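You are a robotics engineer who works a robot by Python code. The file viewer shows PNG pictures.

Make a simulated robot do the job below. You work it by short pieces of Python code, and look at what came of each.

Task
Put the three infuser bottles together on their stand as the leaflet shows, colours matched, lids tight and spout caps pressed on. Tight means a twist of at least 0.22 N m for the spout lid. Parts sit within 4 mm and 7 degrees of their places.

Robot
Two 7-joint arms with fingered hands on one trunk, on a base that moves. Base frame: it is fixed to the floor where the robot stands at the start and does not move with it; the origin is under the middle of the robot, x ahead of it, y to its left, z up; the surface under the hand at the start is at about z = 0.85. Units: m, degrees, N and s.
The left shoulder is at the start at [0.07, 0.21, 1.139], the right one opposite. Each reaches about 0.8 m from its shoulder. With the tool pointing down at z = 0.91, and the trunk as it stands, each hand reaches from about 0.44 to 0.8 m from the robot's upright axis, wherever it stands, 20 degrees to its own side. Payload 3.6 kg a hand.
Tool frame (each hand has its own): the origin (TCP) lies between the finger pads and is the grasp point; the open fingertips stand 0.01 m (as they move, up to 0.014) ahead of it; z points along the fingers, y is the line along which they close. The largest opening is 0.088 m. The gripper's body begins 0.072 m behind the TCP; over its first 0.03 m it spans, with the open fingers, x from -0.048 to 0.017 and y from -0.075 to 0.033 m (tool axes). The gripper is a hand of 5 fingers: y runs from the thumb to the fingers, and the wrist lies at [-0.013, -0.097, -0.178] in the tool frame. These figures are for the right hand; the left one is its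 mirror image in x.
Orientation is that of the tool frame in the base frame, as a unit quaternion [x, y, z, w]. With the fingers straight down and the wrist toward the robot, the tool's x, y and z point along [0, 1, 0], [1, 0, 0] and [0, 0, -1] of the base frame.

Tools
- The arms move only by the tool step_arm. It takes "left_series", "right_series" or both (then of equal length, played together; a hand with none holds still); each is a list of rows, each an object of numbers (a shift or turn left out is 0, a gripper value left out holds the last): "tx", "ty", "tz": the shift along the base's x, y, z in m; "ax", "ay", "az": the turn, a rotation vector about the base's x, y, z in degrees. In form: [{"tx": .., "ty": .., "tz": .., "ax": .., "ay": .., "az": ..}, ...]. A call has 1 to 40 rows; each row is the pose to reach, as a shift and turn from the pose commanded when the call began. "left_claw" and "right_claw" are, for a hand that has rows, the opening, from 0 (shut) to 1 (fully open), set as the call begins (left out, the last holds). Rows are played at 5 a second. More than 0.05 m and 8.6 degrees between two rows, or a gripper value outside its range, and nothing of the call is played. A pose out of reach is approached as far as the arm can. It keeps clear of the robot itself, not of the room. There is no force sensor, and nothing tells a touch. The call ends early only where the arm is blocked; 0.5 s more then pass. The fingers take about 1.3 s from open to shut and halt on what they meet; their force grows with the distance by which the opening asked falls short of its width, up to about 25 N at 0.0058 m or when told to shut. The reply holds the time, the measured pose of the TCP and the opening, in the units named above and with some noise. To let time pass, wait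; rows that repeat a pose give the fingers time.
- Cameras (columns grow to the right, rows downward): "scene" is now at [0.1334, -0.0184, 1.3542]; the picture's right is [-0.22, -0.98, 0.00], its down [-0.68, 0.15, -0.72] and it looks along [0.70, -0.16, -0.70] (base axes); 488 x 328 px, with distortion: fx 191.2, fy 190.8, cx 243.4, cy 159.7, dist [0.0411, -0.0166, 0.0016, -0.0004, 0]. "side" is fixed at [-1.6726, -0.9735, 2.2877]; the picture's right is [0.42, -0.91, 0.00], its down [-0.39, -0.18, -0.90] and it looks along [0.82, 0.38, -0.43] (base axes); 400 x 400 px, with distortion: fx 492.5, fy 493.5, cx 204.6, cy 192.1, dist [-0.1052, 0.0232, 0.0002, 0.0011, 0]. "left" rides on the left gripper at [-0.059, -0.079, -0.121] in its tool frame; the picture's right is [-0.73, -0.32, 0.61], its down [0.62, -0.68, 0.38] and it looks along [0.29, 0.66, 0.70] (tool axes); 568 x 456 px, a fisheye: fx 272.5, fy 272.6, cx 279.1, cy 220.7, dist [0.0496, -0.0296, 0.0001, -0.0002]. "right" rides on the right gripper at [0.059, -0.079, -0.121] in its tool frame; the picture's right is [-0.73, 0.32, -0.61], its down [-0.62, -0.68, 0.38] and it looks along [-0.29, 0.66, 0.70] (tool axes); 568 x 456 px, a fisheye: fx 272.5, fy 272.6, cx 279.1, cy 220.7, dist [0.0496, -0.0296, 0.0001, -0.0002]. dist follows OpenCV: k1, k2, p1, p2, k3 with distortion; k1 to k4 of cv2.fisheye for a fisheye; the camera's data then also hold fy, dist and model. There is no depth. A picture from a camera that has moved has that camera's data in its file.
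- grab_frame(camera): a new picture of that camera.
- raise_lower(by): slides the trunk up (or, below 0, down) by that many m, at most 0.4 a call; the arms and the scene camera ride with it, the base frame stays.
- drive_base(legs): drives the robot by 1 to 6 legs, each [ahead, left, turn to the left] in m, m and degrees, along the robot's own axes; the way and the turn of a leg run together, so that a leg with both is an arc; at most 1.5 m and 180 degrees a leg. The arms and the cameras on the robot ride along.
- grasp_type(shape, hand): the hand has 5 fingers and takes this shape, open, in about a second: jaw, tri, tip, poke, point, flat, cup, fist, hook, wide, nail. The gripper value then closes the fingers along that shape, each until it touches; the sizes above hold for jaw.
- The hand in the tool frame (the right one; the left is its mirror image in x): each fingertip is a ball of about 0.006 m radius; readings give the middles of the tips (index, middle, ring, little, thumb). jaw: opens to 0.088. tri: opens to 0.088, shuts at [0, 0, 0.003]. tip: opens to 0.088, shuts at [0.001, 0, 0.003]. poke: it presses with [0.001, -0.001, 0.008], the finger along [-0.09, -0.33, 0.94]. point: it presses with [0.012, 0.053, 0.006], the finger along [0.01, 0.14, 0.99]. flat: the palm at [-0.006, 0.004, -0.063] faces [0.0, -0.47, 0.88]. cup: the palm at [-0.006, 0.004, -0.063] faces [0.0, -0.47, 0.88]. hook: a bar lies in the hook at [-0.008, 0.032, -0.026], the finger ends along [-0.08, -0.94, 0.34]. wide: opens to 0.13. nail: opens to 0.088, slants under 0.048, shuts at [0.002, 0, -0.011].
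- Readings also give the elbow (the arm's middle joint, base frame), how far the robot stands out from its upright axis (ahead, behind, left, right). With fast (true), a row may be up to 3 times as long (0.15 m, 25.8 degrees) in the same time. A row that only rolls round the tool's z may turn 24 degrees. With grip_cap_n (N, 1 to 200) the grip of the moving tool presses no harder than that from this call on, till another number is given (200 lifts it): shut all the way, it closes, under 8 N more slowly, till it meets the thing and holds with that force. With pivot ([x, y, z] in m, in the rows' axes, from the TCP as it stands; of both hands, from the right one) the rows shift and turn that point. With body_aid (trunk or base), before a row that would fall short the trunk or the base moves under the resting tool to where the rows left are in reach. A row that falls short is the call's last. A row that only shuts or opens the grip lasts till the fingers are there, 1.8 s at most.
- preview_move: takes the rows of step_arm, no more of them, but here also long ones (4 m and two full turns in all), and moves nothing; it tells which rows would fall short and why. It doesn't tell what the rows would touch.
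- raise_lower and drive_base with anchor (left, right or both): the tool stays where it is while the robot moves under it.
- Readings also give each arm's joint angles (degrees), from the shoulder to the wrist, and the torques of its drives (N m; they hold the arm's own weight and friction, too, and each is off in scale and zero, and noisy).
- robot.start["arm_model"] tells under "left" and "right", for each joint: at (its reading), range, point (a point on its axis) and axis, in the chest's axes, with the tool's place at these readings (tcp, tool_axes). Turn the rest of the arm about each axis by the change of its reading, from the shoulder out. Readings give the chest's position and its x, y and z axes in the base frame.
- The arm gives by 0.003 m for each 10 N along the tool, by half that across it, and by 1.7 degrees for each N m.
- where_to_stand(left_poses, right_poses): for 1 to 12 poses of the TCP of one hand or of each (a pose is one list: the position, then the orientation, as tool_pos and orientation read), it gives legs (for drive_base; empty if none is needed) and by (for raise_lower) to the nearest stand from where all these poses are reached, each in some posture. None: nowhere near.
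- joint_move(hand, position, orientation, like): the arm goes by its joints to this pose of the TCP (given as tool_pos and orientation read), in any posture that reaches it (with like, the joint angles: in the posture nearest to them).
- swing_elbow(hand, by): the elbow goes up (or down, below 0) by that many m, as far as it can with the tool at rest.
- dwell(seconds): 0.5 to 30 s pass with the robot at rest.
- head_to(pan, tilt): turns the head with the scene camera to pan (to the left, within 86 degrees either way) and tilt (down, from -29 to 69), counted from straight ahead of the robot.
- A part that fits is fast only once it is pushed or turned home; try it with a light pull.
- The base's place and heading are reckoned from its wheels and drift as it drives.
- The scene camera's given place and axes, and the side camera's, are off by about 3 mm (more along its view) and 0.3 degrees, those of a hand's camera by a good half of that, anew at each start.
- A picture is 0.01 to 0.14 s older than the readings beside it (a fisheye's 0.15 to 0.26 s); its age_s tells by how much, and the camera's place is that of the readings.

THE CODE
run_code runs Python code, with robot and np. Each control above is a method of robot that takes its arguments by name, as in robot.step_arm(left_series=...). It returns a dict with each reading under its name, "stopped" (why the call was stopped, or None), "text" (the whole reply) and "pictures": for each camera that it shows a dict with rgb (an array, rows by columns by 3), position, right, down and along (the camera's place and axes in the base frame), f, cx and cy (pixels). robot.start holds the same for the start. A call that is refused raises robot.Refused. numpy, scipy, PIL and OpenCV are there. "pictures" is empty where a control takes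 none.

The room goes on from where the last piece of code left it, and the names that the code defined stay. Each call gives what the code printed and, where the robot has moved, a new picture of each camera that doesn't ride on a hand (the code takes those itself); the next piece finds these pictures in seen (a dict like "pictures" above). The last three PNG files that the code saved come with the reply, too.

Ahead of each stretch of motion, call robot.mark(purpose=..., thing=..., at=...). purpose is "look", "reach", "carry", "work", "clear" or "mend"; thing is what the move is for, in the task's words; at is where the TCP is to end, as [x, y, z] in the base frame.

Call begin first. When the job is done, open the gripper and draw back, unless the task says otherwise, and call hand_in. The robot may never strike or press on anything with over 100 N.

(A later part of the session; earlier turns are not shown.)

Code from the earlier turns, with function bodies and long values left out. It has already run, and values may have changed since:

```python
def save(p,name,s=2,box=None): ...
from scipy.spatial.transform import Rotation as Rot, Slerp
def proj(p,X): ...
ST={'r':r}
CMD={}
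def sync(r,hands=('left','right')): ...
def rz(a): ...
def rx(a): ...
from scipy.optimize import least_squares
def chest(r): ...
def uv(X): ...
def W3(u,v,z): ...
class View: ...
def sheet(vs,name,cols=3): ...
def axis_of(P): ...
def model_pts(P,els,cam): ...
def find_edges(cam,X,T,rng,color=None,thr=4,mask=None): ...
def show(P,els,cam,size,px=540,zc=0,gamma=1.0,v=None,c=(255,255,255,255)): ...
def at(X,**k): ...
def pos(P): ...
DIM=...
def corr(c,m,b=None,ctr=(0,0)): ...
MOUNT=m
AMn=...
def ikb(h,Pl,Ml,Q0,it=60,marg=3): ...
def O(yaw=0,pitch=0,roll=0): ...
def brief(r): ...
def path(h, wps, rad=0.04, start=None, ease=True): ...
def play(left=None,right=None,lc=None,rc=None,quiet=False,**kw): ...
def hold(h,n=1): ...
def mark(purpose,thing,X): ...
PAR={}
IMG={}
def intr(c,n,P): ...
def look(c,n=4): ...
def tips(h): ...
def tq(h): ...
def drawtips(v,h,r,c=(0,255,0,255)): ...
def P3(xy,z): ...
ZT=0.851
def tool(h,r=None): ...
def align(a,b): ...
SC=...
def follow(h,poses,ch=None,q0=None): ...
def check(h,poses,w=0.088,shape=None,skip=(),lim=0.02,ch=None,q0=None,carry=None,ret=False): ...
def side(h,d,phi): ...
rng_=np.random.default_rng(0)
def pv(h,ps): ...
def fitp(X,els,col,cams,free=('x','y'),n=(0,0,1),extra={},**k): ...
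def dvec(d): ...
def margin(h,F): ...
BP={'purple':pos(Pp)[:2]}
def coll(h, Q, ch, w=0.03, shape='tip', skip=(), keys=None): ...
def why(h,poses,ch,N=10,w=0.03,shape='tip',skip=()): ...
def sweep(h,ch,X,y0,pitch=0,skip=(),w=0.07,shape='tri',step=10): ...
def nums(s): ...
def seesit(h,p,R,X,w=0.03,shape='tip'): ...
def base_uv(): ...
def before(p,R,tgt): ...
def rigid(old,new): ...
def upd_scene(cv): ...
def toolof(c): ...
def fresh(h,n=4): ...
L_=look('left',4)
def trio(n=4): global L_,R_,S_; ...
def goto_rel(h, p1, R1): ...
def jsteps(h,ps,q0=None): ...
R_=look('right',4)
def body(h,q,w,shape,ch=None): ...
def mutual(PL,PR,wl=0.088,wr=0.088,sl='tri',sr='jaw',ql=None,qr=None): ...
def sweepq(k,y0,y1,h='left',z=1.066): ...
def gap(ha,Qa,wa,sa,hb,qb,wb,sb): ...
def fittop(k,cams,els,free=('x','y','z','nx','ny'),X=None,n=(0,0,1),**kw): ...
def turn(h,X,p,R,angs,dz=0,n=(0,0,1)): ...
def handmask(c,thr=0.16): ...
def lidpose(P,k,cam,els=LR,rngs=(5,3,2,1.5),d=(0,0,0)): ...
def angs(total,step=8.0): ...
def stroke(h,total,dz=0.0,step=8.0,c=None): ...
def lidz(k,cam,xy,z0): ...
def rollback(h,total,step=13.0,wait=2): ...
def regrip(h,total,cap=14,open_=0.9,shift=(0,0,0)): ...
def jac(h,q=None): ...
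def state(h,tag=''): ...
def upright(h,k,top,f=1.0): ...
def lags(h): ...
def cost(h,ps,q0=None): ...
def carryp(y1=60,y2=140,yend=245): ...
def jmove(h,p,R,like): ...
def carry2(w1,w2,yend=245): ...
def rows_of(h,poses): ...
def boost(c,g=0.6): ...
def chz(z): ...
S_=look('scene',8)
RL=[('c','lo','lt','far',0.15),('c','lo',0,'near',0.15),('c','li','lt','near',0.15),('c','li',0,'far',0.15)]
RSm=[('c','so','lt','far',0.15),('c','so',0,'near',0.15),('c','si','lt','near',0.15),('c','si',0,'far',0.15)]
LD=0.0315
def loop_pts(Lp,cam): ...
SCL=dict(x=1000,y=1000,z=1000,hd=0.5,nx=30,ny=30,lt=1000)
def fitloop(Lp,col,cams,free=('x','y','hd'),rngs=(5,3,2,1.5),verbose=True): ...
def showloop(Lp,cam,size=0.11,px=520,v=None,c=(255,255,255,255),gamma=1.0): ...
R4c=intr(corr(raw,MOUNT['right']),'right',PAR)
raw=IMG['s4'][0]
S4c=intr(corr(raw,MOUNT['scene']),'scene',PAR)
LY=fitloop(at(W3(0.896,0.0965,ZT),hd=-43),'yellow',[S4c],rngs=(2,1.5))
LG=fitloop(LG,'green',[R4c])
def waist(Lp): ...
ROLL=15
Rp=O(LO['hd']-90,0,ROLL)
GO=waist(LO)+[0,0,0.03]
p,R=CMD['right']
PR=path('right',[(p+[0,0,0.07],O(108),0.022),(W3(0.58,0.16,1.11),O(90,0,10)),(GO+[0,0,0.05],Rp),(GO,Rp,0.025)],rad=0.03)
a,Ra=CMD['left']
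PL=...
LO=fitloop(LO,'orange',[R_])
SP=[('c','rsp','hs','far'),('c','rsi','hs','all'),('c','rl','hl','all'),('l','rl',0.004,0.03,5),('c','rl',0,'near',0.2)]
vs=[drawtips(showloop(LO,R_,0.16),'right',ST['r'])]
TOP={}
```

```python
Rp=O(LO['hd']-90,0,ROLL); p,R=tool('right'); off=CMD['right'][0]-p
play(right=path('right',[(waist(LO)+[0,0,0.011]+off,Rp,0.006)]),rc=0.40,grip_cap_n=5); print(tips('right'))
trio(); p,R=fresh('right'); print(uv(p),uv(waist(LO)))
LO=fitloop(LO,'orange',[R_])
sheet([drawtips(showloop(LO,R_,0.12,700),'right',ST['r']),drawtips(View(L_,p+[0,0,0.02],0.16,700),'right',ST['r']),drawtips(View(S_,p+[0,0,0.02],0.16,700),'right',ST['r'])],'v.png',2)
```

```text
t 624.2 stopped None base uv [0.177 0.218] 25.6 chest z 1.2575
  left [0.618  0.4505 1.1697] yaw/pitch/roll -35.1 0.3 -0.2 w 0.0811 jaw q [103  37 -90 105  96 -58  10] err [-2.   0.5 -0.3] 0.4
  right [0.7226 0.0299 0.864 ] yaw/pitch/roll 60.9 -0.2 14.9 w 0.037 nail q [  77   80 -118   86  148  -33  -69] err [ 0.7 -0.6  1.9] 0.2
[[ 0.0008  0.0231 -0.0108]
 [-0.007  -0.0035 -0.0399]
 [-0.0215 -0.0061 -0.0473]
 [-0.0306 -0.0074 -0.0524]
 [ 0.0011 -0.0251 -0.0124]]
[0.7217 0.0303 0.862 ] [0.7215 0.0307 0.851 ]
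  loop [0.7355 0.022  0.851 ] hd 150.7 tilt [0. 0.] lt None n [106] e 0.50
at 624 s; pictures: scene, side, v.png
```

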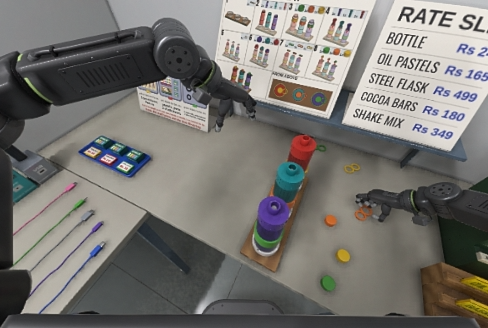

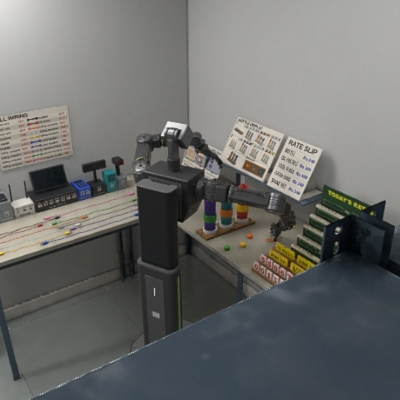

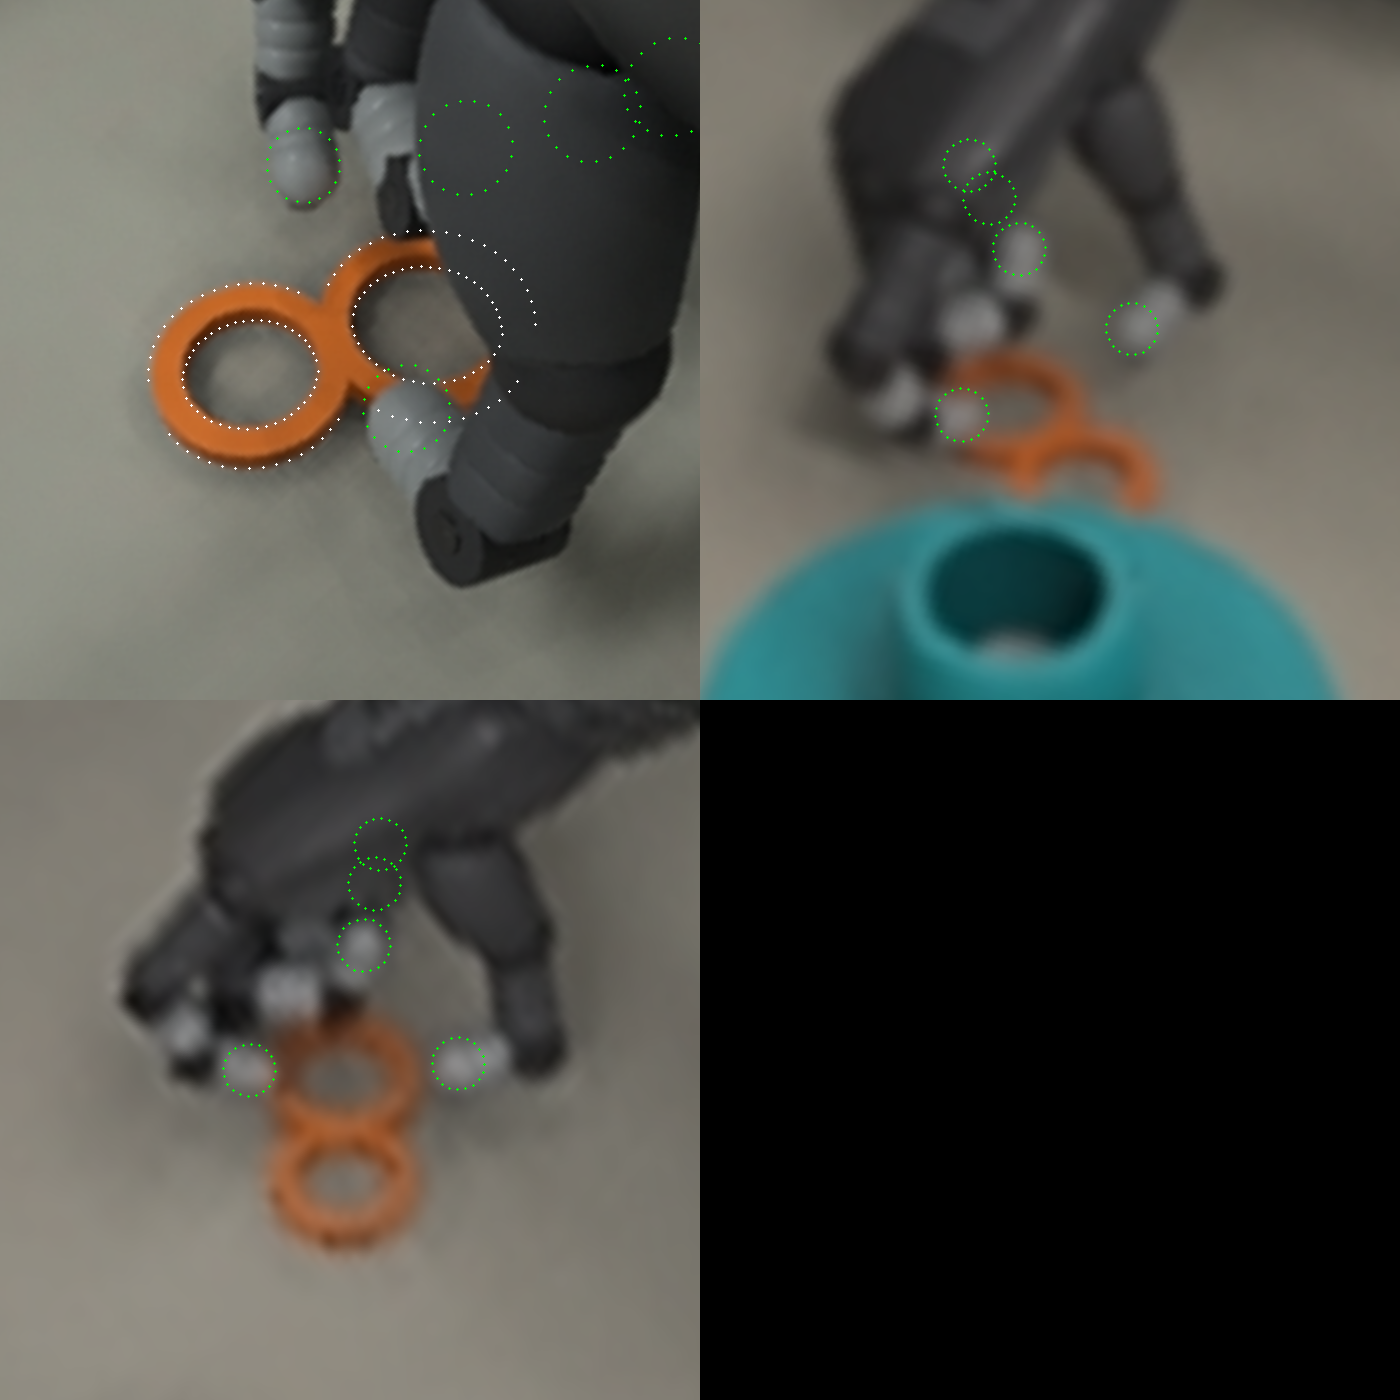

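```python
vL=View(L_,p+[0,0,0.02],0.16,700); vS=View(S_,p+[0,0,0.02],0.16,700); vR=showloop(LO,R_,0.12,700)
print([a for a in dir(vL) if not a.startswith('_')])
DIM['lt']=0.003
LO=fitloop(LO,'orange',[R_])
def pinch(h): t=tips(h)[[0,4]].mean(0); p,R=tool(h); return p+R.apply(t)
W=waist(LO)+[0,0,0.0038]; d=W-pinch('right'); print('move',uv(d)); t0_=tq('right').copy()
p0,R0c=CMD['right']; R1=O(LO['hd']-90,0.8,ROLL)
play(right=path('right',[(p0+d*[1,1,0.4],R1,0.006),(p0+d,R1,0.005)],rad=0.003)); fresh('right'); print(uv(pinch('right')-W),tq('right')-t0_); print(tips('right')[[0,4]])
R_=look('right',3); sheet([drawtips(showloop(LO,R_,0.10,700),'right',ST['r'])],'v.png')
```

```text
['D', 'X', 'circ', 'd', 'dots', 'dr', 'f', 'im', 'k', 'o', 'p', 'px', 'r', 'text', 'to', 'uv']
  loop [0.7359 0.0228 0.851 ] hd 151.4 tilt [0. 0.] lt None n [97] e 0.37
move [-0.002   0.0023 -0.0187]
t 625.7 stopped None base uv [0.177 0.218] 25.6 chest z 1.2612
  left [0.6174 0.4507 1.1698] yaw/pitch/roll -35.1 0.3 -0.2 w 0.0811 jaw q [102  37 -90 105  96 -58  10] err [-2.6  0.7 -0.2] 0.4
  right [0.7195 0.0333 0.8456] yaw/pitch/roll 61.3 0.8 15.1 w 0.0363 nail q [  64   78 -107   84  150  -33  -73] err [-0.5  0.5  2.2] 0.1
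[0.001  0.002  0.0028] [-2.09  2.65 -1.4   0.05 -0.29  0.17 -0.13]
[[ 0.0015  0.0239 -0.011 ]
 [ 0.0014 -0.0239 -0.0121]]
at 626 s; pictures: scene, side, v.png
```

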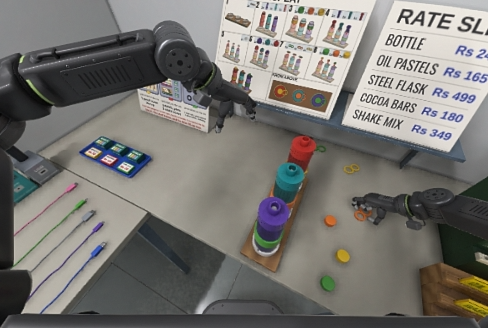

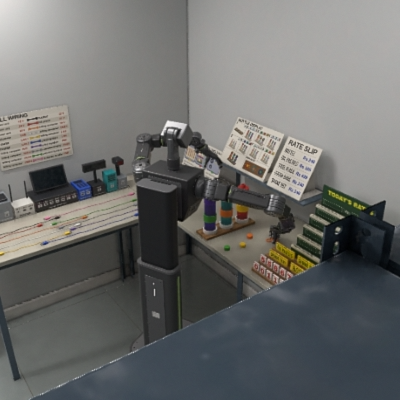

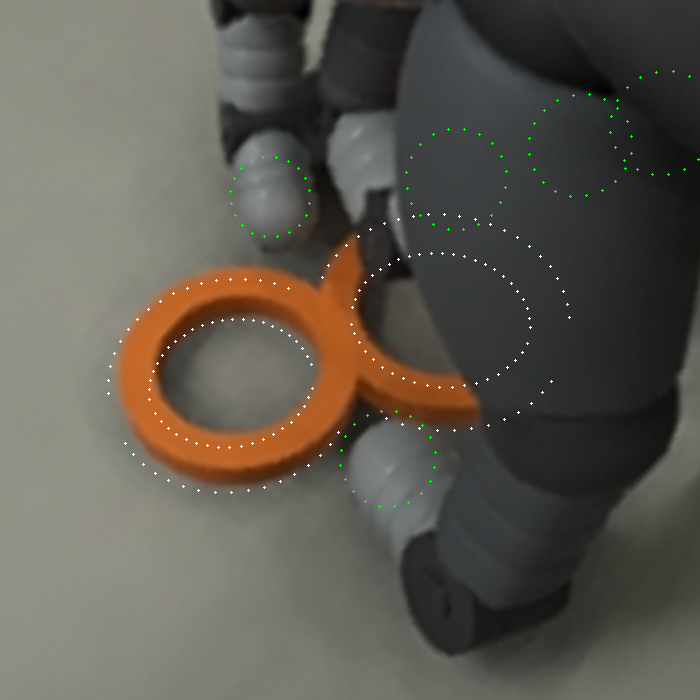

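```python
DIM['lt']=0.004
play(right=hold('right',3),rc=0,grip_cap_n=5); print(tips('right')[[0,4]])
R_a=look('right',2)
p0,R0c=CMD['right']
mark('carry','orange loop',P3(BP['teal'],1.08))
play(right=[(p0+[0,0,0.008*i],R0c) for i in (1,2,3,4)]); print(tips('right')[[0,4]])
trio(); fresh('right')
LO2=dict(LO); LO2.update(at(pinch('right')-dvec(LO['hd'])*0.0169-[0,0,0.004])); LO2=fitloop(LO2,'orange',[R_],free=('x','y','z','hd','nx','ny'),rngs=(8,5,3,2,1.5))
sheet([View(R_a,waist(LO),0.1,520),drawtips(showloop(LO2,R_,0.10,520),'right',ST['r']),showloop(LO2,S_,0.14,520)],'v.png')
```

```text
t 627.0 stopped None base uv [0.177 0.218] 25.6 chest z 1.2611
  left [0.6174 0.4505 1.1699] yaw/pitch/roll -35.1 0.3 -0.2 w 0.0811 jaw q [102  37 -90 105  96 -58  10] err [-2.6  0.5 -0.1] 0.4
  right [0.7196 0.0329 0.8458] yaw/pitch/roll 61.3 0.8 15.1 w 0.0183 nail q [  64   78 -107   84  150  -33  -73] err [-0.4  0.1  2.4] 0.1
[[ 0.0017  0.0137 -0.0109]
 [ 0.0019 -0.0178 -0.0123]]
t 628.3 stopped None base uv [0.177 0.218] 25.6 chest z 1.2601
  left [0.6179 0.4504 1.1698] yaw/pitch/roll -35.1 0.3 -0.2 w 0.0811 jaw q [103  37 -90 105  96 -58  10] err [-2.1  0.4 -0.2] 0.4
  right [0.7197 0.0322 0.8752] yaw/pitch/roll 61.4 0.8 15.1 w 0.0163 nail q [  68   82 -107   88  143  -34  -66] err [-0.3 -0.7 -0.2] 0.1
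[[ 0.0018  0.0127 -0.01  ]
 [ 0.0023 -0.0169 -0.0108]]
  loop [0.7337 0.0229 0.877 ] hd 150.3 tilt [ 3.3 -3.3] lt None n [99] e 0.23
at 628 s; pictures: scene, side, v.png
```

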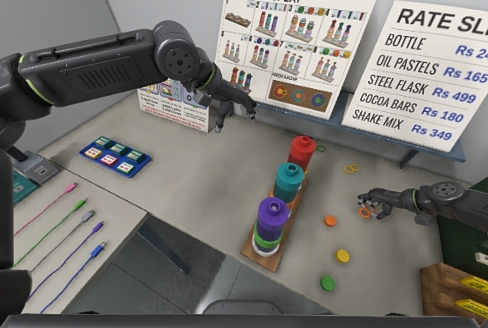

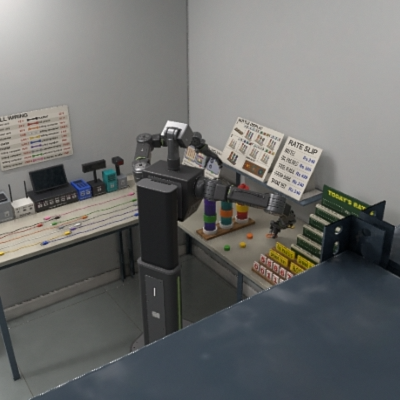

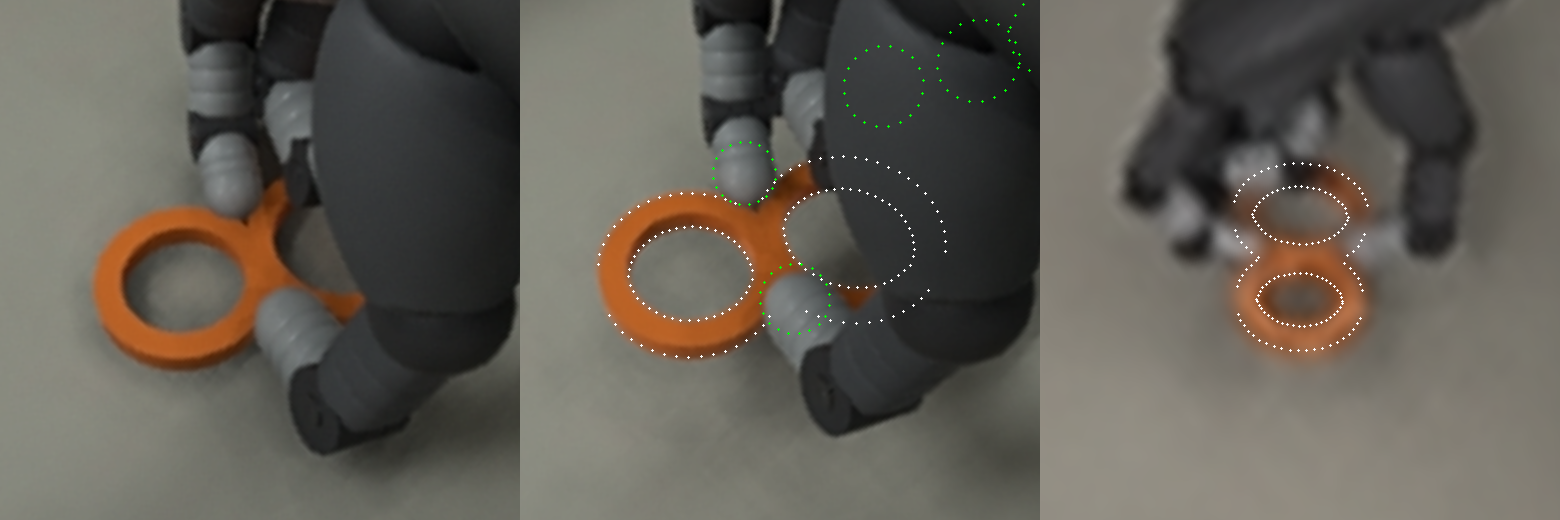

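```python
def loop_ih(Lp,h):
    p,R=tool(h); n=axis_of(Lp); e=dvec(Lp['hd']); e=e-(e@n)*n; e/=np.linalg.norm(e); return R.inv().apply(pos(Lp)-p),R.inv().apply(n),R.inv().apply(e)
def loop_now(ih,h):
    p,R=tool(h); n=R.apply(ih[1]); e=uv(R.apply(ih[2])); return at(p+R.apply(ih[0]),nx=n[0]/n[2],ny=n[1]/n[2],hd=float(np.degrees(np.arctan2(e[1],e[0]))))
def loop_pose(ih,X,hd,R,f=1.0):
    R=Rot.from_rotvec(align(R.apply(ih[1]),(0,0,1)).as_rotvec()*f)*R; e=uv(R.apply(ih[2])); a=(hd-np.degrees(np.arctan2(e[1],e[0]))+180)%360-180; R=rz(a)*R
    return np.array(X)-R.apply(ih[0]),R
ihl=loop_ih(LO2,'right'); print(ihl)
ZSP=1.102; HD=178.0
pt,Rt=loop_pose(ihl,W3(0.5995,0.289,ZSP+0.007),HD,tool('right')[1],0.6)
PR=path('right',[(W3(0.64,0.17,1.10),O(78,0,16)),(pt+W3(0,-0.03,0.018),Rt),(pt,Rt,0.015)],rad=0.06)
print(cost('right',PR)); check('right',PR,w=0.03,shape='nail',lim=0.03); print(pv('right',PR))
play(right=PR); print(tips('right')[[0,4]])
trio(); fresh('right')
LO2=fitloop(loop_now(ihl,'right'),'orange',[R_,L_,S_],free=('x','y','z','hd','nx','ny'),rngs=(5,3,2,1.5))
SP2=[('c','rsi','hs','all'),('c','rl','hl','all'),('l','rl',0.004,0.03,5),('c','rl',0,'near',0.2),('l','rsp',0.038,0.048,4)]
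PTl=fitp(W3(0.5995,0.289,1.048),SP2,'teal',[R_,L_,S_],free=('x','y','z'),rngs=(4,2,1.5))
sheet([show(PTl,SP2,c,0,v=showloop(LO2,c,0.12,530),c=(0,255,0,255)) for c in (S_,L_,R_)],'v.png')
```

```text
(array([-0.0162, -0.0024, -0.0049]), array([ 0.1792, -0.0092, -0.9838]), array([0.9837, 0.0139, 0.1791]))
(np.float64(9.736657320204976), 18, 13, [96, 61, -93, 124, 106, -53, 0])
right 13 rows; ik fails [] q end [96, 61, -93, 124, 106, -53, 0] | teal.spout:tip 8@12, teal.lid:tip 17@12
every row is in reach
t 631.4 stopped None base uv [0.177 0.218] 25.6 chest z 1.2606
  left [0.6178 0.451  1.1697] yaw/pitch/roll -35.1 0.3 -0.2 w 0.0811 jaw q [102  37 -89 105  96 -58  10] err [-2.2  1.  -0.3] 0.4
  right [0.5823 0.2913 1.108 ] yaw/pitch/roll 88.7 -0.1 12.4 w 0.0165 nail q [ 97  62 -94 125 106 -53   0] err [-0.5 -0.5  0.3] 0.2
[[ 0.0021  0.0135 -0.0098]
 [ 0.0023 -0.0169 -0.0108]]
  loop [0.5976 0.2892 1.1102] hd 178.7 tilt [3.  0.6] lt None n [100, 100, 113] e 0.44
x=0.6633(0.2) y=-0.0432(0.2) z=1.0465(0.4) n [50, 52, 57] e 0.49 
  at [0.5986 0.2891 1.0465] tilt [0. 0.]
at 631 s; pictures: scene, side, v.png
```

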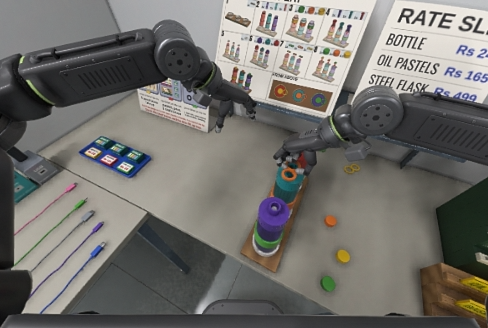

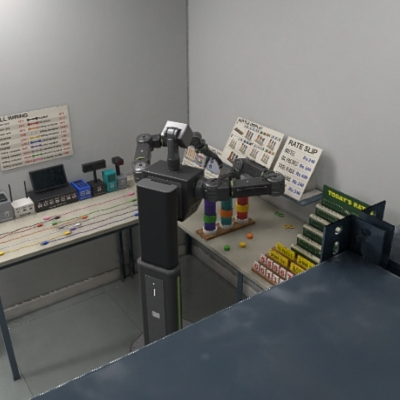

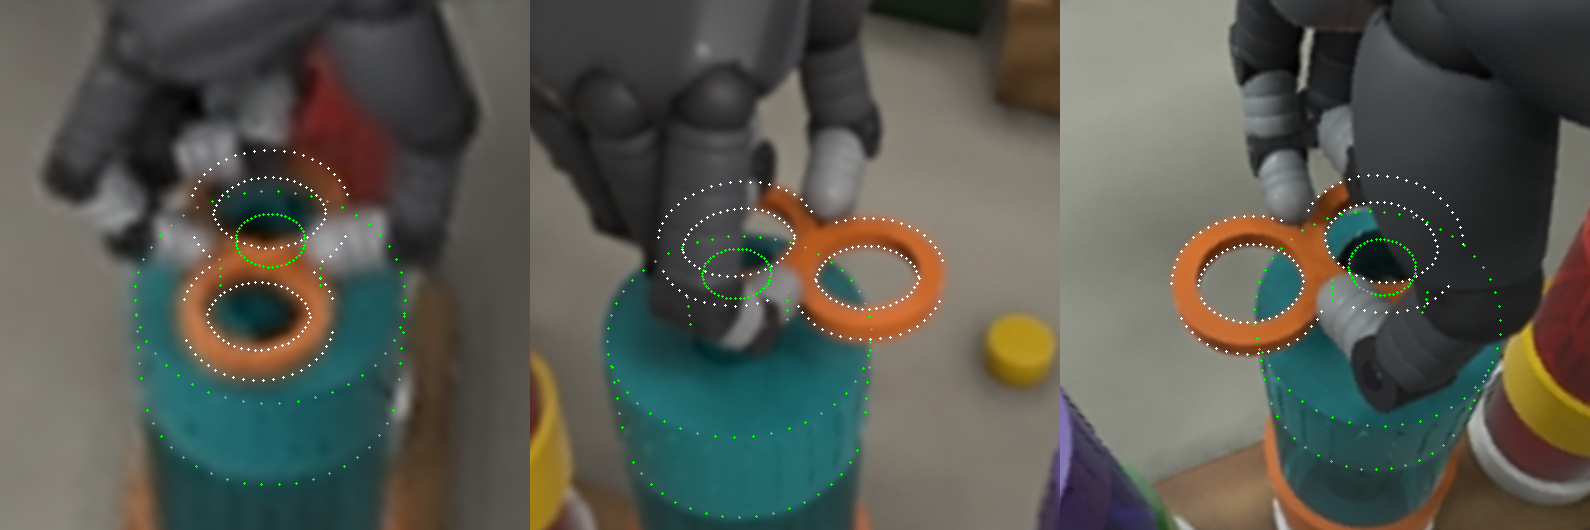

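```python
ihl=loop_ih(LO2,'right')
p1,R1=loop_pose(ihl,pos(LO2)+W3(0.0014,0,0),HD,tool('right')[1],0.6); p1,R1=goto_rel('right',p1,R1); t0_=tq('right').copy()
play(right=path('right',[(p1-[0,0,0.004],R1,0.003),(p1-[0,0,0.017],R1,0.004)],rad=0.002)); print(tips('right')[[0,4]],tq('right')-t0_)
trio(); fresh('right'); L0_=loop_now(ihl,'right'); print(uv(pos(L0_)))
LO2=fitloop(L0_,'orange',[R_,L_,S_],free=('x','y','z','hd','nx','ny'),rngs=(5,3,2,1.5))
sheet([View(c,W3(0.59,0.289,1.093),0.11,530) for c in (S_,L_,R_)],'v.png')
```

```text
t 633.1 stopped None base uv [0.177 0.218] 25.6 chest z 1.2606
  left [0.6178 0.451  1.1697] yaw/pitch/roll -35.1 0.3 -0.2 w 0.0811 jaw q [102  37 -89 105  96 -58  10] err [-2.2  1.  -0.3] 0.4
  right [0.5832 0.292  1.0899] yaw/pitch/roll 88.4 0.4 10.7 w 0.0166 nail q [ 95  62 -95 126 101 -50   1] err [-1.   0.1 -0.3] 0.4
[[ 0.0021  0.0135 -0.0098]
 [ 0.0023 -0.0169 -0.0108]] [ 0.04  0.06 -0.15  0.07 -0.02  0.02 -0.05]
[0.6    0.2896 1.0918]
  loop [0.6    0.2892 1.0926] hd 178.5 tilt [-0.   0.5] lt None n [97, 93, 107] e 0.43
at 633 s; pictures: scene, side, v.png
```

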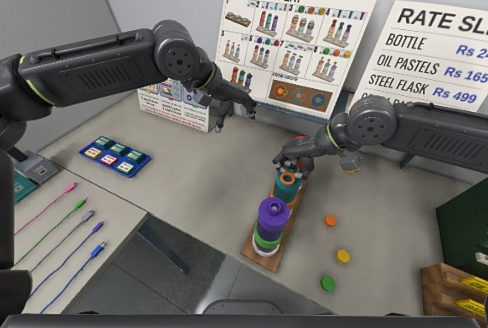

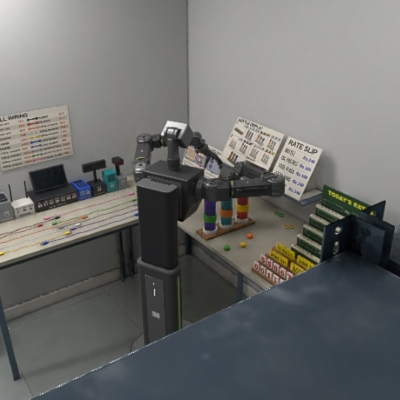

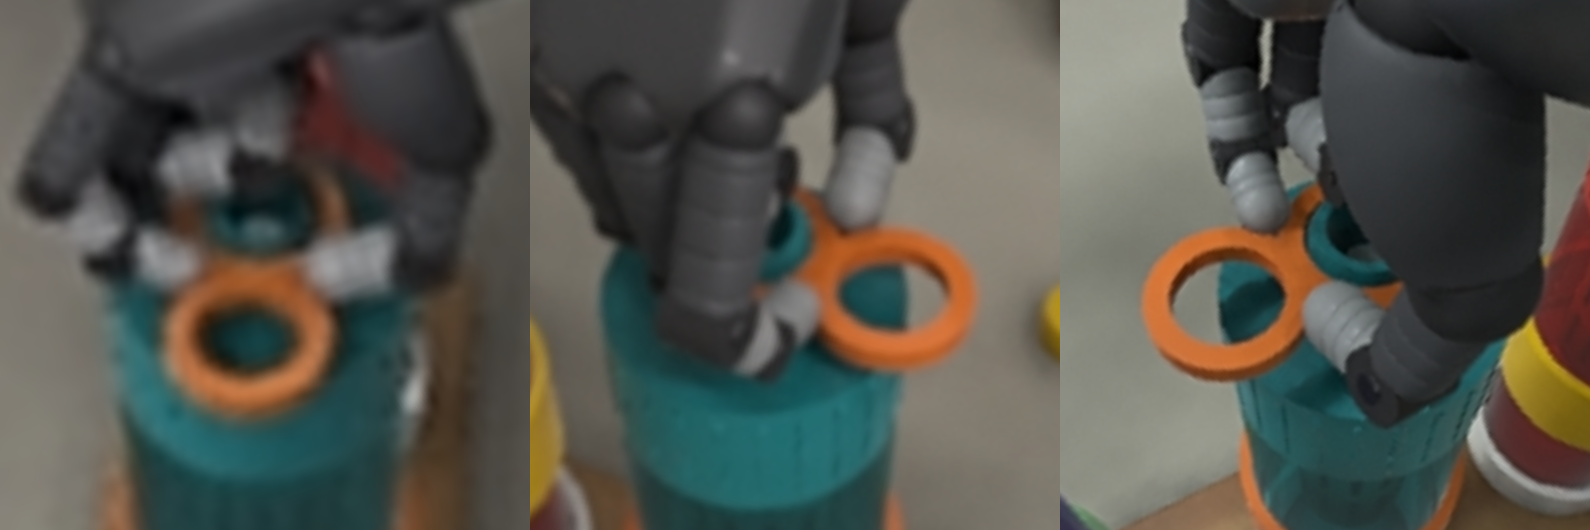

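```python
p,R=CMD['right']; t0_=tq('right').copy(); z0=tool('right')[0][2]
play(right=path('right',[(p+W3(-0.0004,0,-0.0075),R,0.004)])); print('sank',z0-fresh('right')[0][2],tq('right')-t0_); print(tips('right')[1])
R_a=look('right',2)
mark('clear','orange loop',p+[0,0,0.03])
play(right=hold('right',2),rc=0.42)
trio(); L0_=dict(LO2); L0_.update(at(W3(0.5992,0.289,1.0818)),nx=0,ny=0)
LO3=fitloop(L0_,'orange',[R_,L_,S_],free=('x','y','z','hd','nx','ny'),rngs=(5,3,2,1.5))
sheet([View(c,W3(0.59,0.289,1.088),0.11,400) for c in (R_a,)]+[showloop(LO3,c,0.11,400) for c in (R_,L_,S_)],'v.png',4)
```

```text
t 634.1 stopped None base uv [0.177 0.218] 25.6 chest z 1.2606
  left [0.6178 0.451  1.1696] yaw/pitch/roll -35.1 0.3 -0.2 w 0.0811 jaw q [102  37 -89 105  96 -58  10] err [-2.2  1.  -0.4] 0.4
  right [0.5833 0.2919 1.0834] yaw/pitch/roll 88.4 0.4 10.7 w 0.0162 nail q [ 94  62 -95 126 100 -50   1] err [-0.5 -0.1  0.7] 0.4
sank 0.005381799238748597 [ 0.12  0.65  0.12  0.64  0.1  -0.11  0.05]
[-0.0077 -0.0028 -0.0455]
t 635.9 stopped None base uv [0.177 0.218] 25.6 chest z 1.2602
  left [0.6172 0.4508 1.1698] yaw/pitch/roll -35.1 0.3 -0.2 w 0.0811 jaw q [102  37 -89 105  96 -58  10] err [-2.8  0.8 -0.2] 0.4
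  right [0.5838 0.2914 1.0859] yaw/pitch/roll 88.4 0.7 10.4 w 0.0373 nail q [ 94  62 -95 126 100 -50   1] err [-0.  -0.5  3.2] 0.4
  loop [0.6007 0.2896 1.0815] hd 176.6 tilt [-1.1 -0.7] lt None n [37, 94, 94] e 0.46
at 636 s; pictures: scene, side, v.png
```

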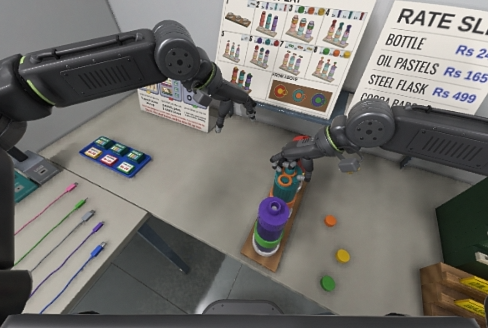

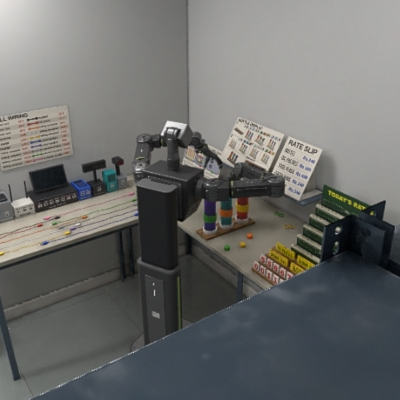

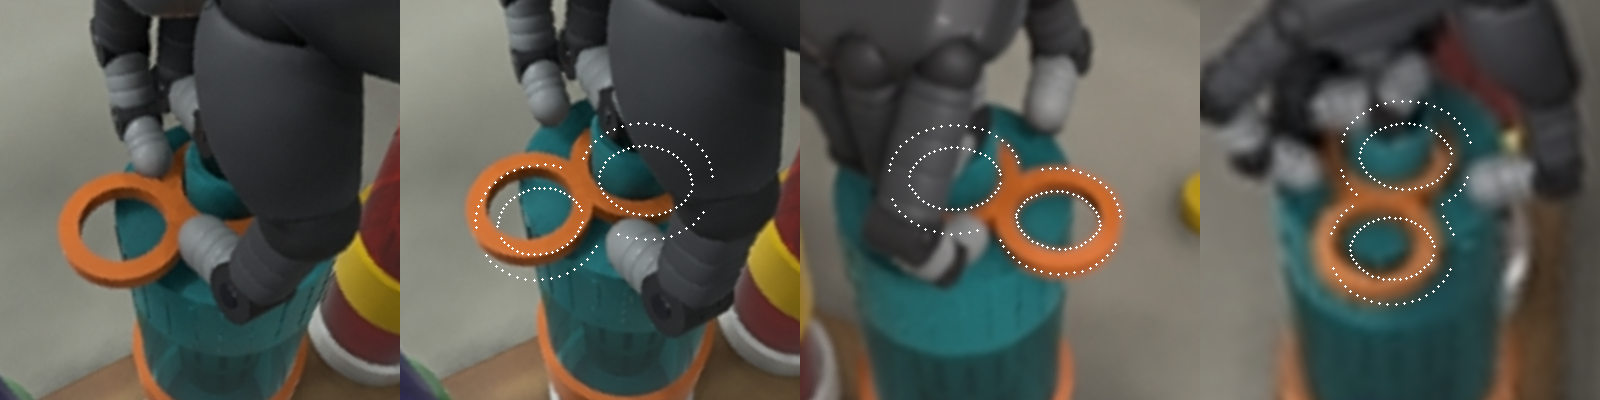

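```python
p,R=CMD['right']
PR=path('right',[(p+[0,0,0.045],R,0.02),(W3(0.66,0.14,1.13),O(70,0,15))],rad=0.02)
check('right',PR,w=0.037,shape='nail',lim=0.02); play(right=PR)
trio(); 
PTl=fitp(W3(0.5995,0.289,1.048),SP2,'teal',[L_,S_],free=('x','y','z'),rngs=(4,2,1.5))
L0_.update(at(pos(PTl)+[0,0,0.0345]),hd=178); LO3=fitloop(L0_,'orange',[L_,S_],free=('x','y','z','hd','nx','ny'),rngs=(5,3,2,1.5))
sheet([showloop(LO3,c,0.12,530) for c in (S_,L_)]+[View(R_,W3(0.6,0.289,1.08),0.12,530)],'v.png')
```

```text
right 8 rows; ik fails [] q end [98, 87, -91, 118, 116, -63, -13] | teal.lid:tip 1@0, teal.spout:thumb 7@0, teal.neck:tip 18@0
t 638.1 stopped None base uv [0.177 0.218] 25.6 chest z 1.2601
  left [0.6181 0.4508 1.1696] yaw/pitch/roll -35.1 0.3 -0.2 w 0.0811 jaw q [102  37 -89 105  96 -58  10] err [-1.9  0.8 -0.4] 0.4
  right [0.6623 0.1405 1.131 ] yaw/pitch/roll 70.0 0.2 15.0 w 0.0373 nail q [ 94  88 -87 119 116 -63 -12] err [2.3 0.5 1. ] 0.2
x=0.6644(0.1) y=-0.0429(0.2) z=1.0496(0.2) n [115, 128] e 0.30 
  at [0.5993 0.2898 1.0496] tilt [0. 0.]
  loop [0.5994 0.2898 1.0851] hd 176.5 tilt [ 0.2 -0.7] lt None n [125, 108] e 0.20
at 638 s; pictures: scene, side, v.png
```

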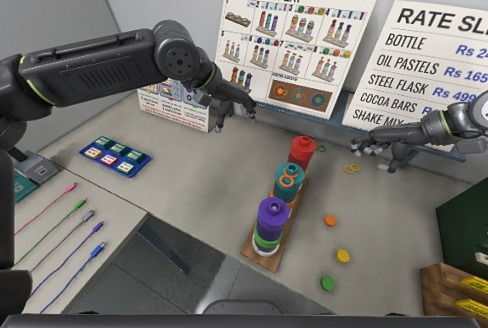

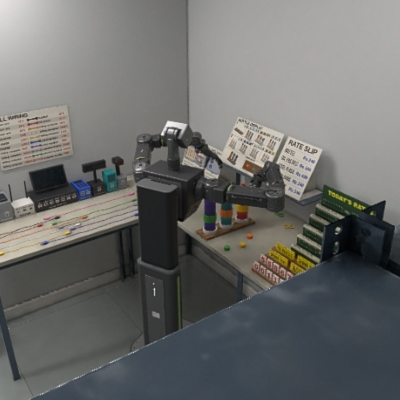

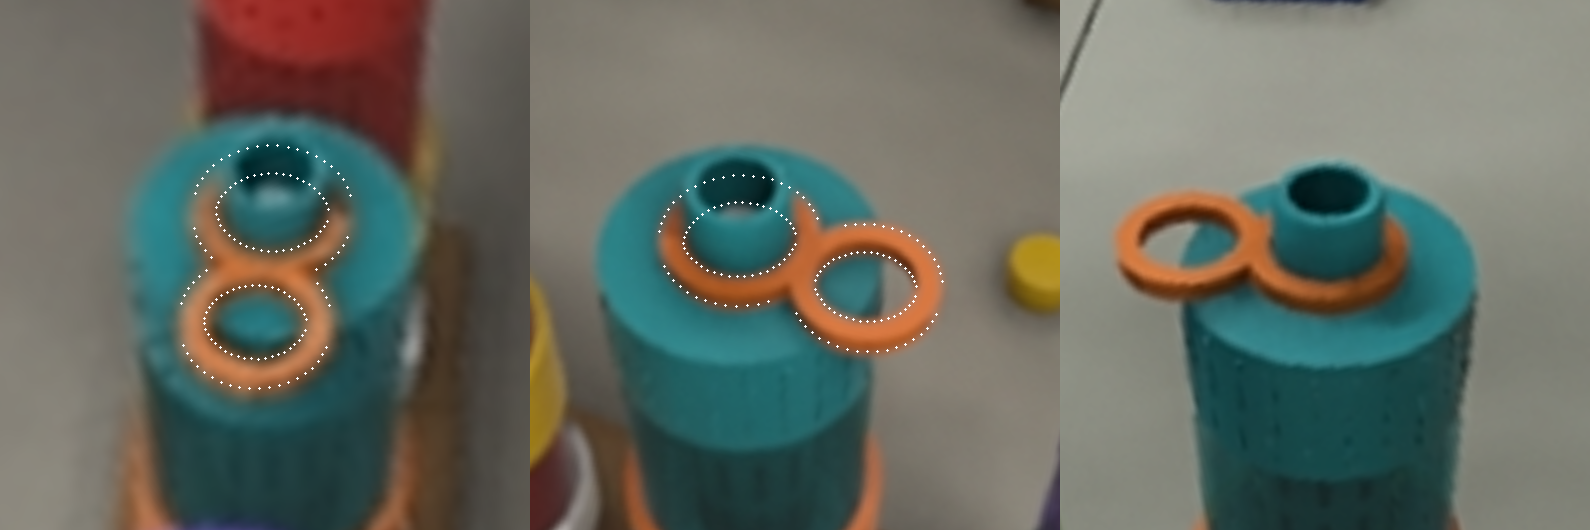

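```python
_=fitloop(dict(LO3,z=1.0825),'orange',[R_],free=('x','y','z','hd'),rngs=(5,3,2,1.5))
LY=fitloop(LY,'yellow',[S_],rngs=(2,1.5)); _=fitloop(LG,'green',[S_],rngs=(2,1.5))
SC['teal.loop']=('b',0.55,0.62,0.27,0.308,1.082,1.087)
c0,C0=chest(ST['r']); p,R=CMD['right']; q0=ST['r']['right_joint angles']
for dz in (-0.11,-0.14):
  ch=(c0+[0,0,dz],C0)
  for roll in (15,20):
    Rp=O(LY['hd']+90,0,roll); G=waist(LY)+[0,0,0.0065]-Rp.apply([0.001,0,-0.0116])
    PR=path('right',[(W3(0.75,0.10,0.88),O(52,0,roll)),(G+[0,0,0.016],Rp,0.03)],start=(p+[0,0,dz],R),rad=0.06)+[(G,Rp)]
    print(dz,roll,end=' '); check('right',PR,w=0.035,shape='nail',ch=ch,lim=0.04)
    for o in why('right',[(G+[0,0,0.016],Rp)],ch,N=16,shape='nail'): print('      best',o)
```

```text
loop [0.6003 0.2907 1.0806] hd 178.1 tilt [ 0.2 -0.7] lt None n [123] e 0.28
  loop [0.8998 0.0949 0.851 ] hd -42.0 tilt [0. 0.] lt None n [150] e 0.19
  loop [0.967  0.2133 0.851 ] hd 113.4 tilt [0. 0.] lt None n [70] e 0.33
-0.11 15 right 12 rows; ik fails [] q end [74, 52, -91, 39, 133, -56, -48] | table:tip -13@11, shelf:wrist -1@7, leaflet:fore 7@9, grack2:elbow 28@6
      best m25 q[79, 54, -97, 42, 136, -55, -47] shelf:fore -2, leaflet:fore 5
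-0.11 20 right 12 rows; ik fails [] q end [74, 47, -91, 27, 139, -64, -53] | table:tip -13@11, shelf:fore 2@10, leaflet:wrist 9@4, grack2:elbow 25@6
      best m17 q[75, 49, -90, 31, 137, -63, -50] table:curl 22, shelf:fore 2, leaflet:fore 12
-0.14 15 right 11 rows; ik fails [] q end [78, 55, -91, 44, 130, -57, -44] | table:tip -13@10, shelf:wrist -1@6, leaflet:wrist 8@4, grack2:elbow 27@5
      best m22 q[79, 56, -90, 45, 128, -58, -42] shelf:fore 6, leaflet:fore 13
-0.14 20 right 11 rows; ik fails [] q end [77, 51, -91, 34, 136, -63, -48] | table:tip -13@10, shelf:wrist 2@5, leaflet:wrist 9@4, grack2:elbow 23@5
      best m18 q[82, 52, -99, 37, 141, -63, -47] table:curl 22, shelf:fore 4, leaflet:fore 13
at 638 s; pictures: none, as the robot has not moved
```

```python
LG=fitloop(at(W3(0.9698,0.2158,ZT),hd=103),'green',[R4c],verbose=False)
def bestclear(h,p,R,ch,N=40,skip=(),minm=10):
    c,C=ch; rg=AMn[h]['rg']
    Q0=np.c_[rng_.uniform(0,130,N),rng_.uniform(0,80,N),rng_.uniform(-130,0,N),rng_.uniform(30,130,N),rng_.uniform(-40,130,N),rng_.uniform(-70,-10,N),rng_.uniform(-60,140,N)]
    Q,ep,er,pts=ikb(h,np.tile(C.T@(p-c),(N,1)),np.tile(C.T@R.as_matrix(),(N,1,1)),Q0,it=30,marg=1)
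    mg=np.minimum(Q-rg[:,0],rg[:,1]-Q).min(1); ok=(ep<0.001)&(er<0.4)&(Q[:,2]<20)&(Q[:,5]<0)&(mg>=minm)
    if not ok.any(): return 'none'
    Q=Q[ok]; cl,who=coll(h,Q,ch,0.035,'nail',tuple(skip)+('table','wall')); j=np.lexsort((-mg[ok],-cl.round(3)))[0]
    return '%.0f %s m%d %s'%(cl[j]*1000,who[j],mg[ok][j],Q[j].round().astype(int).tolist())
for nm,Lp,yaw in (('Y',LY,LY['hd']+90),('G',LG,LG['hd']-90)):
  for z in (1.04,1.11,1.18,1.26):
    for roll in (-28,-22,15,20,25):
        Rp=O(yaw,0,roll); G=waist(Lp)+[0,0,0.0065+0.012]-Rp.apply([0.001,0,-0.0116])
        print(nm,z,roll,bestclear('right',G,Rp,chz(z)))
```

```text
Y 1.04 -28 17 shelf m36 [103, 68, -111, 88, 66, -44, 1]
Y 1.04 -22 8 shelf m37 [103, 67, -110, 84, 76, -44, -5]
Y 1.04 15 10 shelf m20 [98, 57, -110, 50, 137, -60, -38]
Y 1.04 20 16 shelf m15 [97, 54, -113, 42, 145, -65, -42]
Y 1.04 25 none
Y 1.11 -28 17 shelf m42 [87, 67, -102, 86, 57, -39, 6]
Y 1.11 -22 8 shelf m43 [89, 66, -103, 82, 69, -37, -1]
Y 1.11 15 10 shelf m21 [79, 56, -88, 46, 126, -59, -41]
Y 1.11 20 16 shelf m14 [75, 52, -78, 37, 124, -67, -42]
Y 1.11 25 12 shelf m10 [83, 46, -105, 24, 152, -71, -51]
Y 1.18 -28 17 shelf m48 [75, 63, -98, 80, 49, -32, 12]
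Y 1.18 -22 8 shelf m50 [75, 63, -96, 77, 63, -31, 1]
Y 1.18 15 10 shelf m19 [63, 49, -63, 35, 113, -61, -47]
Y 1.18 20 11 shelf m10 [65, 40, -49, 18, 104, -71, -54]
Y 1.18 25 none
Y 1.26 -28 17 shelf m56 [60, 57, -89, 69, 41, -25, 15]
Y 1.26 -22 8 shelf m56 [58, 56, -83, 65, 59, -25, -3]
Y 1.26 15 none
Y 1.26 20 none
Y 1.26 25 none
G 1.04 -28 14 shelf m14 [96, 26, -109, 48, 60, -66, 36]
G 1.04 -22 8 shelf m20 [99, 27, -116, 49, 70, -61, 38]
G 1.04 15 10 shelf m37 [97, 40, -109, 52, 100, -42, 29]
G 1.04 20 16 shelf m39 [95, 41, -106, 51, 104, -41, 26]
G 1.04 25 23 shelf m39 [91, 43, -99, 50, 105, -42, 24]
G 1.11 -28 14 shelf m16 [83, 25, -95, 44, 46, -65, 37]
G 1.11 -22 8 shelf m20 [85, 27, -99, 46, 54, -60, 39]
G 1.11 15 10 shelf m35 [77, 39, -80, 48, 79, -45, 28]
G 1.11 20 16 shelf m38 [77, 40, -81, 47, 86, -43, 24]
G 1.11 25 23 shelf m39 [75, 40, -77, 46, 92, -42, 20]
G 1.18 -28 14 shelf m22 [71, 18, -77, 32, 30, -59, 33]
G 1.18 -22 8 shelf m24 [71, 22, -78, 35, 36, -57, 34]
G 1.18 15 10 shelf m36 [67, 33, -68, 38, 74, -41, 20]
G 1.18 20 16 shelf m34 [64, 32, -57, 36, 74, -42, 14]
G 1.18 25 23 shelf m31 [63, 31, -53, 34, 80, -42, 8]
G 1.26 -28 none
G 1.26 -22 none
G 1.26 15 none
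G 1.26 20 none
G 1.26 25 none
at 638 s; pictures: none, as the robot has not moved
```

```python
def pickpose(Lp,yaw,roll,h=0.0,pitch=1.6):
    Rp=O(yaw,pitch,roll); return waist(Lp)+[0,0,0.0065+h]-Rp.apply([0.0012,0,-0.0116]),Rp
def putpose(k,yaw,roll,h):
    Rp=O(yaw,0,roll); return P3(BP[k],ZSP+h)-Rp.apply([-0.0162,-0.001,-0.006]),Rp
SKN=('table',)
for zc in (1.07,1.10,1.13):
    dz=zc-c0[2]; ch=chz(zc); print('trunk',zc)
    G,Rp=pickpose(LY,48,19,0.011)
    A=path('right',[(W3(0.76,0.11,0.872),O(50,1,19)),(G,Rp,0.03)],start=(p+[0,0,dz],R),rad=0.05)
    q=check('right',A,w=0.035,shape='nail',ch=ch,lim=0.03,skip=SKN)
    pt,Rt=putpose('red',10,14,0.008)
    B=path('right',[(W3(0.76,0.11,0.872),O(45,1,19),0.03),(W3(0.71,0.17,1.12),O(25,0,16)),(pt+[0,0,0.012],Rt),(pt,Rt,0.012)],start=(G,Rp),rad=0.05)
    q=check('right',B,w=0.03,shape='nail',ch=ch,lim=0.03,q0=q,skip=SKN); print('    margin',margin('right',follow('right',B[-3:],ch,q)))
    G2,Rp2=pickpose(LG,13,21,0.011)
    Cc=path('right',[(pt+[0,0,0.02],Rt),(W3(0.71,0.16,1.11),O(20,0,18)),(W3(0.78,0.16,0.875),O(15,1,21)),(G2,Rp2,0.03)],start=(pt,Rt),rad=0.05)
    q=check('right',Cc,w=0.035,shape='nail',ch=ch,lim=0.03,q0=q,skip=SKN)
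    pt2,Rt2=putpose('purple',88,15,0.008)
    Dd=path('right',[(W3(0.78,0.16,0.875),O(20,1,21),0.03),(W3(0.62,0.16,1.11),O(70,0,17)),(pt2+W3(0,-0.02,0.015),Rt2),(pt2,Rt2,0.012),(pt2-[0,0,0.022],Rt2,0.012)],start=(G2,Rp2),rad=0.05)
    F=follow('right',Dd,ch,q); q=check('right',Dd[:-2],w=0.03,shape='nail',ch=ch,lim=0.03,q0=q,skip=SKN); print('    margin',margin('right',F),F[-1][0].round())
    print('    left on red',sweep('left',ch,P3(BP['red'],1.08),-40,skip=('red',),w=0.045,shape='nail'))
```

```text
trunk 1.07
right 10 rows; ik fails [] q end [83, 57, -89, 45, 130, -64, -39] | shelf:wrist 10@5, leaflet:wrist 18@3, grack2:elbow 24@5, grack1:elbow 27@4
right 16 rows; ik fails [] q end [129, 48, -99, 108, 87, -80, 81] | red.spout:tip 9@15, shelf:wrist 11@2, red.lid:tip 18@15, leaflet:wrist 18@4, grack2:elbow 24@2, grack1:elbow 28@4
    margin (1.0256685130248826, 6)
right 17 rows; ik fails [] q end [92, 42, -107, 52, 104, -35, 27] | wall:finger 11@16, shelf:wrist 14@13, red.spout:tip 18@0, leaflet:fore 21@14
right 21 rows; ik fails [] q end [133, 54, -93, 129, 133, -60, 19] | purple.spout:thumb 8@20, purple.lid:tip 12@20, shelf:wrist 14@2, leaflet:fore 21@1, wall:finger 25@0, purple.neck:tip 29@20
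    margin (2.7648136113512294, 6) [132.  55. -94. 131. 131. -58.  19.]
    left on red easy  -60..  20 max  -80..  40
trunk 1.1
right 10 rows; ik fails [] q end [80, 55, -90, 42, 133, -62, -43] | shelf:wrist 10@5, leaflet:wrist 17@3, grack2:elbow 25@5
right 16 rows; ik fails [] q end [123, 50, -97, 111, 83, -80, 83] | red.spout:tip 9@15, shelf:wrist 11@2, red.lid:tip 18@15, leaflet:wrist 18@4, grack2:elbow 25@2
    margin (1.0265271426117835, 6)
right 17 rows; ik fails [] q end [87, 41, -104, 50, 103, -33, 26] | wall:finger 11@16, shelf:fore 12@16, leaflet:fore 17@15, red.spout:tip 18@0
right 21 rows; ik fails [] q end [128, 56, -92, 133, 128, -57, 21] | purple.spout:thumb 8@20, shelf:fore 12@0, purple.lid:tip 12@20, leaflet:fore 17@1, wall:finger 25@0, purple.neck:tip 29@20
    margin (5.643172796282556, 6) [127.  56. -94. 135. 125. -55.  21.]
    left on red easy  -70..  20 max  -80..  40
trunk 1.13
right 10 rows; ik fails [] q end [77, 53, -91, 38, 136, -60, -47] | shelf:wrist 11@5, leaflet:wrist 16@4, grack2:elbow 27@5
right 16 rows; ik fails [] q end [117, 51, -94, 114, 78, -80, 85] | red.spout:tip 9@15, shelf:wrist 11@2, red.lid:tip 18@15, leaflet:wrist 18@4, grack2:elbow 27@2
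    margin (1.0263262533886461, 6)
right 17 rows; ik fails [] q end [82, 40, -101, 47, 102, -32, 23] | shelf:fore 9@16, wall:finger 11@16, leaflet:fore 14@14, red.spout:tip 18@0
right 21 rows; ik fails [] q end [123, 57, -92, 136, 122, -55, 23] | purple.spout:thumb 8@20, shelf:fore 9@0, purple.lid:tip 12@20, leaflet:fore 14@1, wall:finger 25@0, purple.neck:tip 29@20
    margin (5.934027310453047, 4) [121.  57. -94. 138. 119. -53.  23.]
    left on red easy  -70..  30 max  -80..  40
at 638 s; pictures: none, as the robot has not moved
```

```python
for h,sh in (('left','jaw'),('right','nail')):
    print(h,[ (lambda r:(round(float(r[0][0]),3),r[1][0]))(coll(h,np.array([ST['r'][h+'_joint angles']]),chz(z),0.08 if h=='left' else 0.037,sh)) for z in (1.26,1.2,1.15,1.1)])
mark('reach','yellow loop',waist(LY)+[0,0,0.004])
r=robot.raise_lower(by=-0.16); ST['r']=r; sync(r); brief(r)
trio(); LY=fitloop(LY,'yellow',[S_],rngs=(2,1.5)); save(S_,'scene.png',2); save(R_,'right.png',1.5)
for pose in ((0.62,0.45,1.08,-35,15,0),(0.60,0.44,1.07,-40,20,-10),(0.58,0.44,1.10,-40,15,0)):
    pp,RR=W3(*pose[:3]),O(*pose[3:]); print(pose,[seesit('left',pp,RR,P3(BP[k],1.1),0.08,'jaw') for k in ('red','teal','purple')],cost('left',path('left',[(pp,RR)])))
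```

```text
left [(0.133, 'teal.lid'), (0.106, 'teal.lid'), (0.099, 'teal.lid'), (0.099, 'teal.band')]
right [(0.101, 'red.lid'), (0.074, 'red.lid'), (0.072, 'red.lid'), (0.072, 'red.band')]
t 640.6 stopped None base uv [0.177 0.218] 25.6 chest z 1.1009
  left [0.6195 0.4496 1.0113] yaw/pitch/roll -35.1 0.3 -0.2 w 0.0811 jaw q [102  36 -89 104  96 -58  10] err [0. 0. 0.] 0.0
  right [0.66   0.1406 0.9714] yaw/pitch/roll 70.0 0.1 15.0 w 0.0373 nail q [102  88 -94 119 116 -63 -12] err [0. 0. 0.] 0.0
  loop [0.8998 0.0949 0.851 ] hd -42.0 tilt [0. 0.] lt None n [0] e nan
(0.62, 0.45, 1.08, -35, 15, 0) [(111, [303, 95], 0.29), (176, [397, 62], 0.22), (474, [552, 35], 0.19)] (np.float64(4.135620901281975), 25, 3, [103, 42, -83, 108, 97, -50, 9])
(0.6, 0.44, 1.07, -40, 20, -10) [(81, [287, 122], 0.31), (139, [374, 96], 0.23), (310, [517, 72], 0.2)] (np.float64(4.297192652758625), 25, 4, [96, 46, -79, 110, 108, -46, 2])
(0.58, 0.44, 1.1, -40, 15, 0) [(67, [277, 132], 0.32), (120, [353, 106], 0.24), (246, [486, 75], 0.2)] (np.float64(3.7039128760221587), 24, 4, [105, 46, -80, 113, 103, -53, 6])
at 641 s; pictures: scene, side, scene.png, right.png
```

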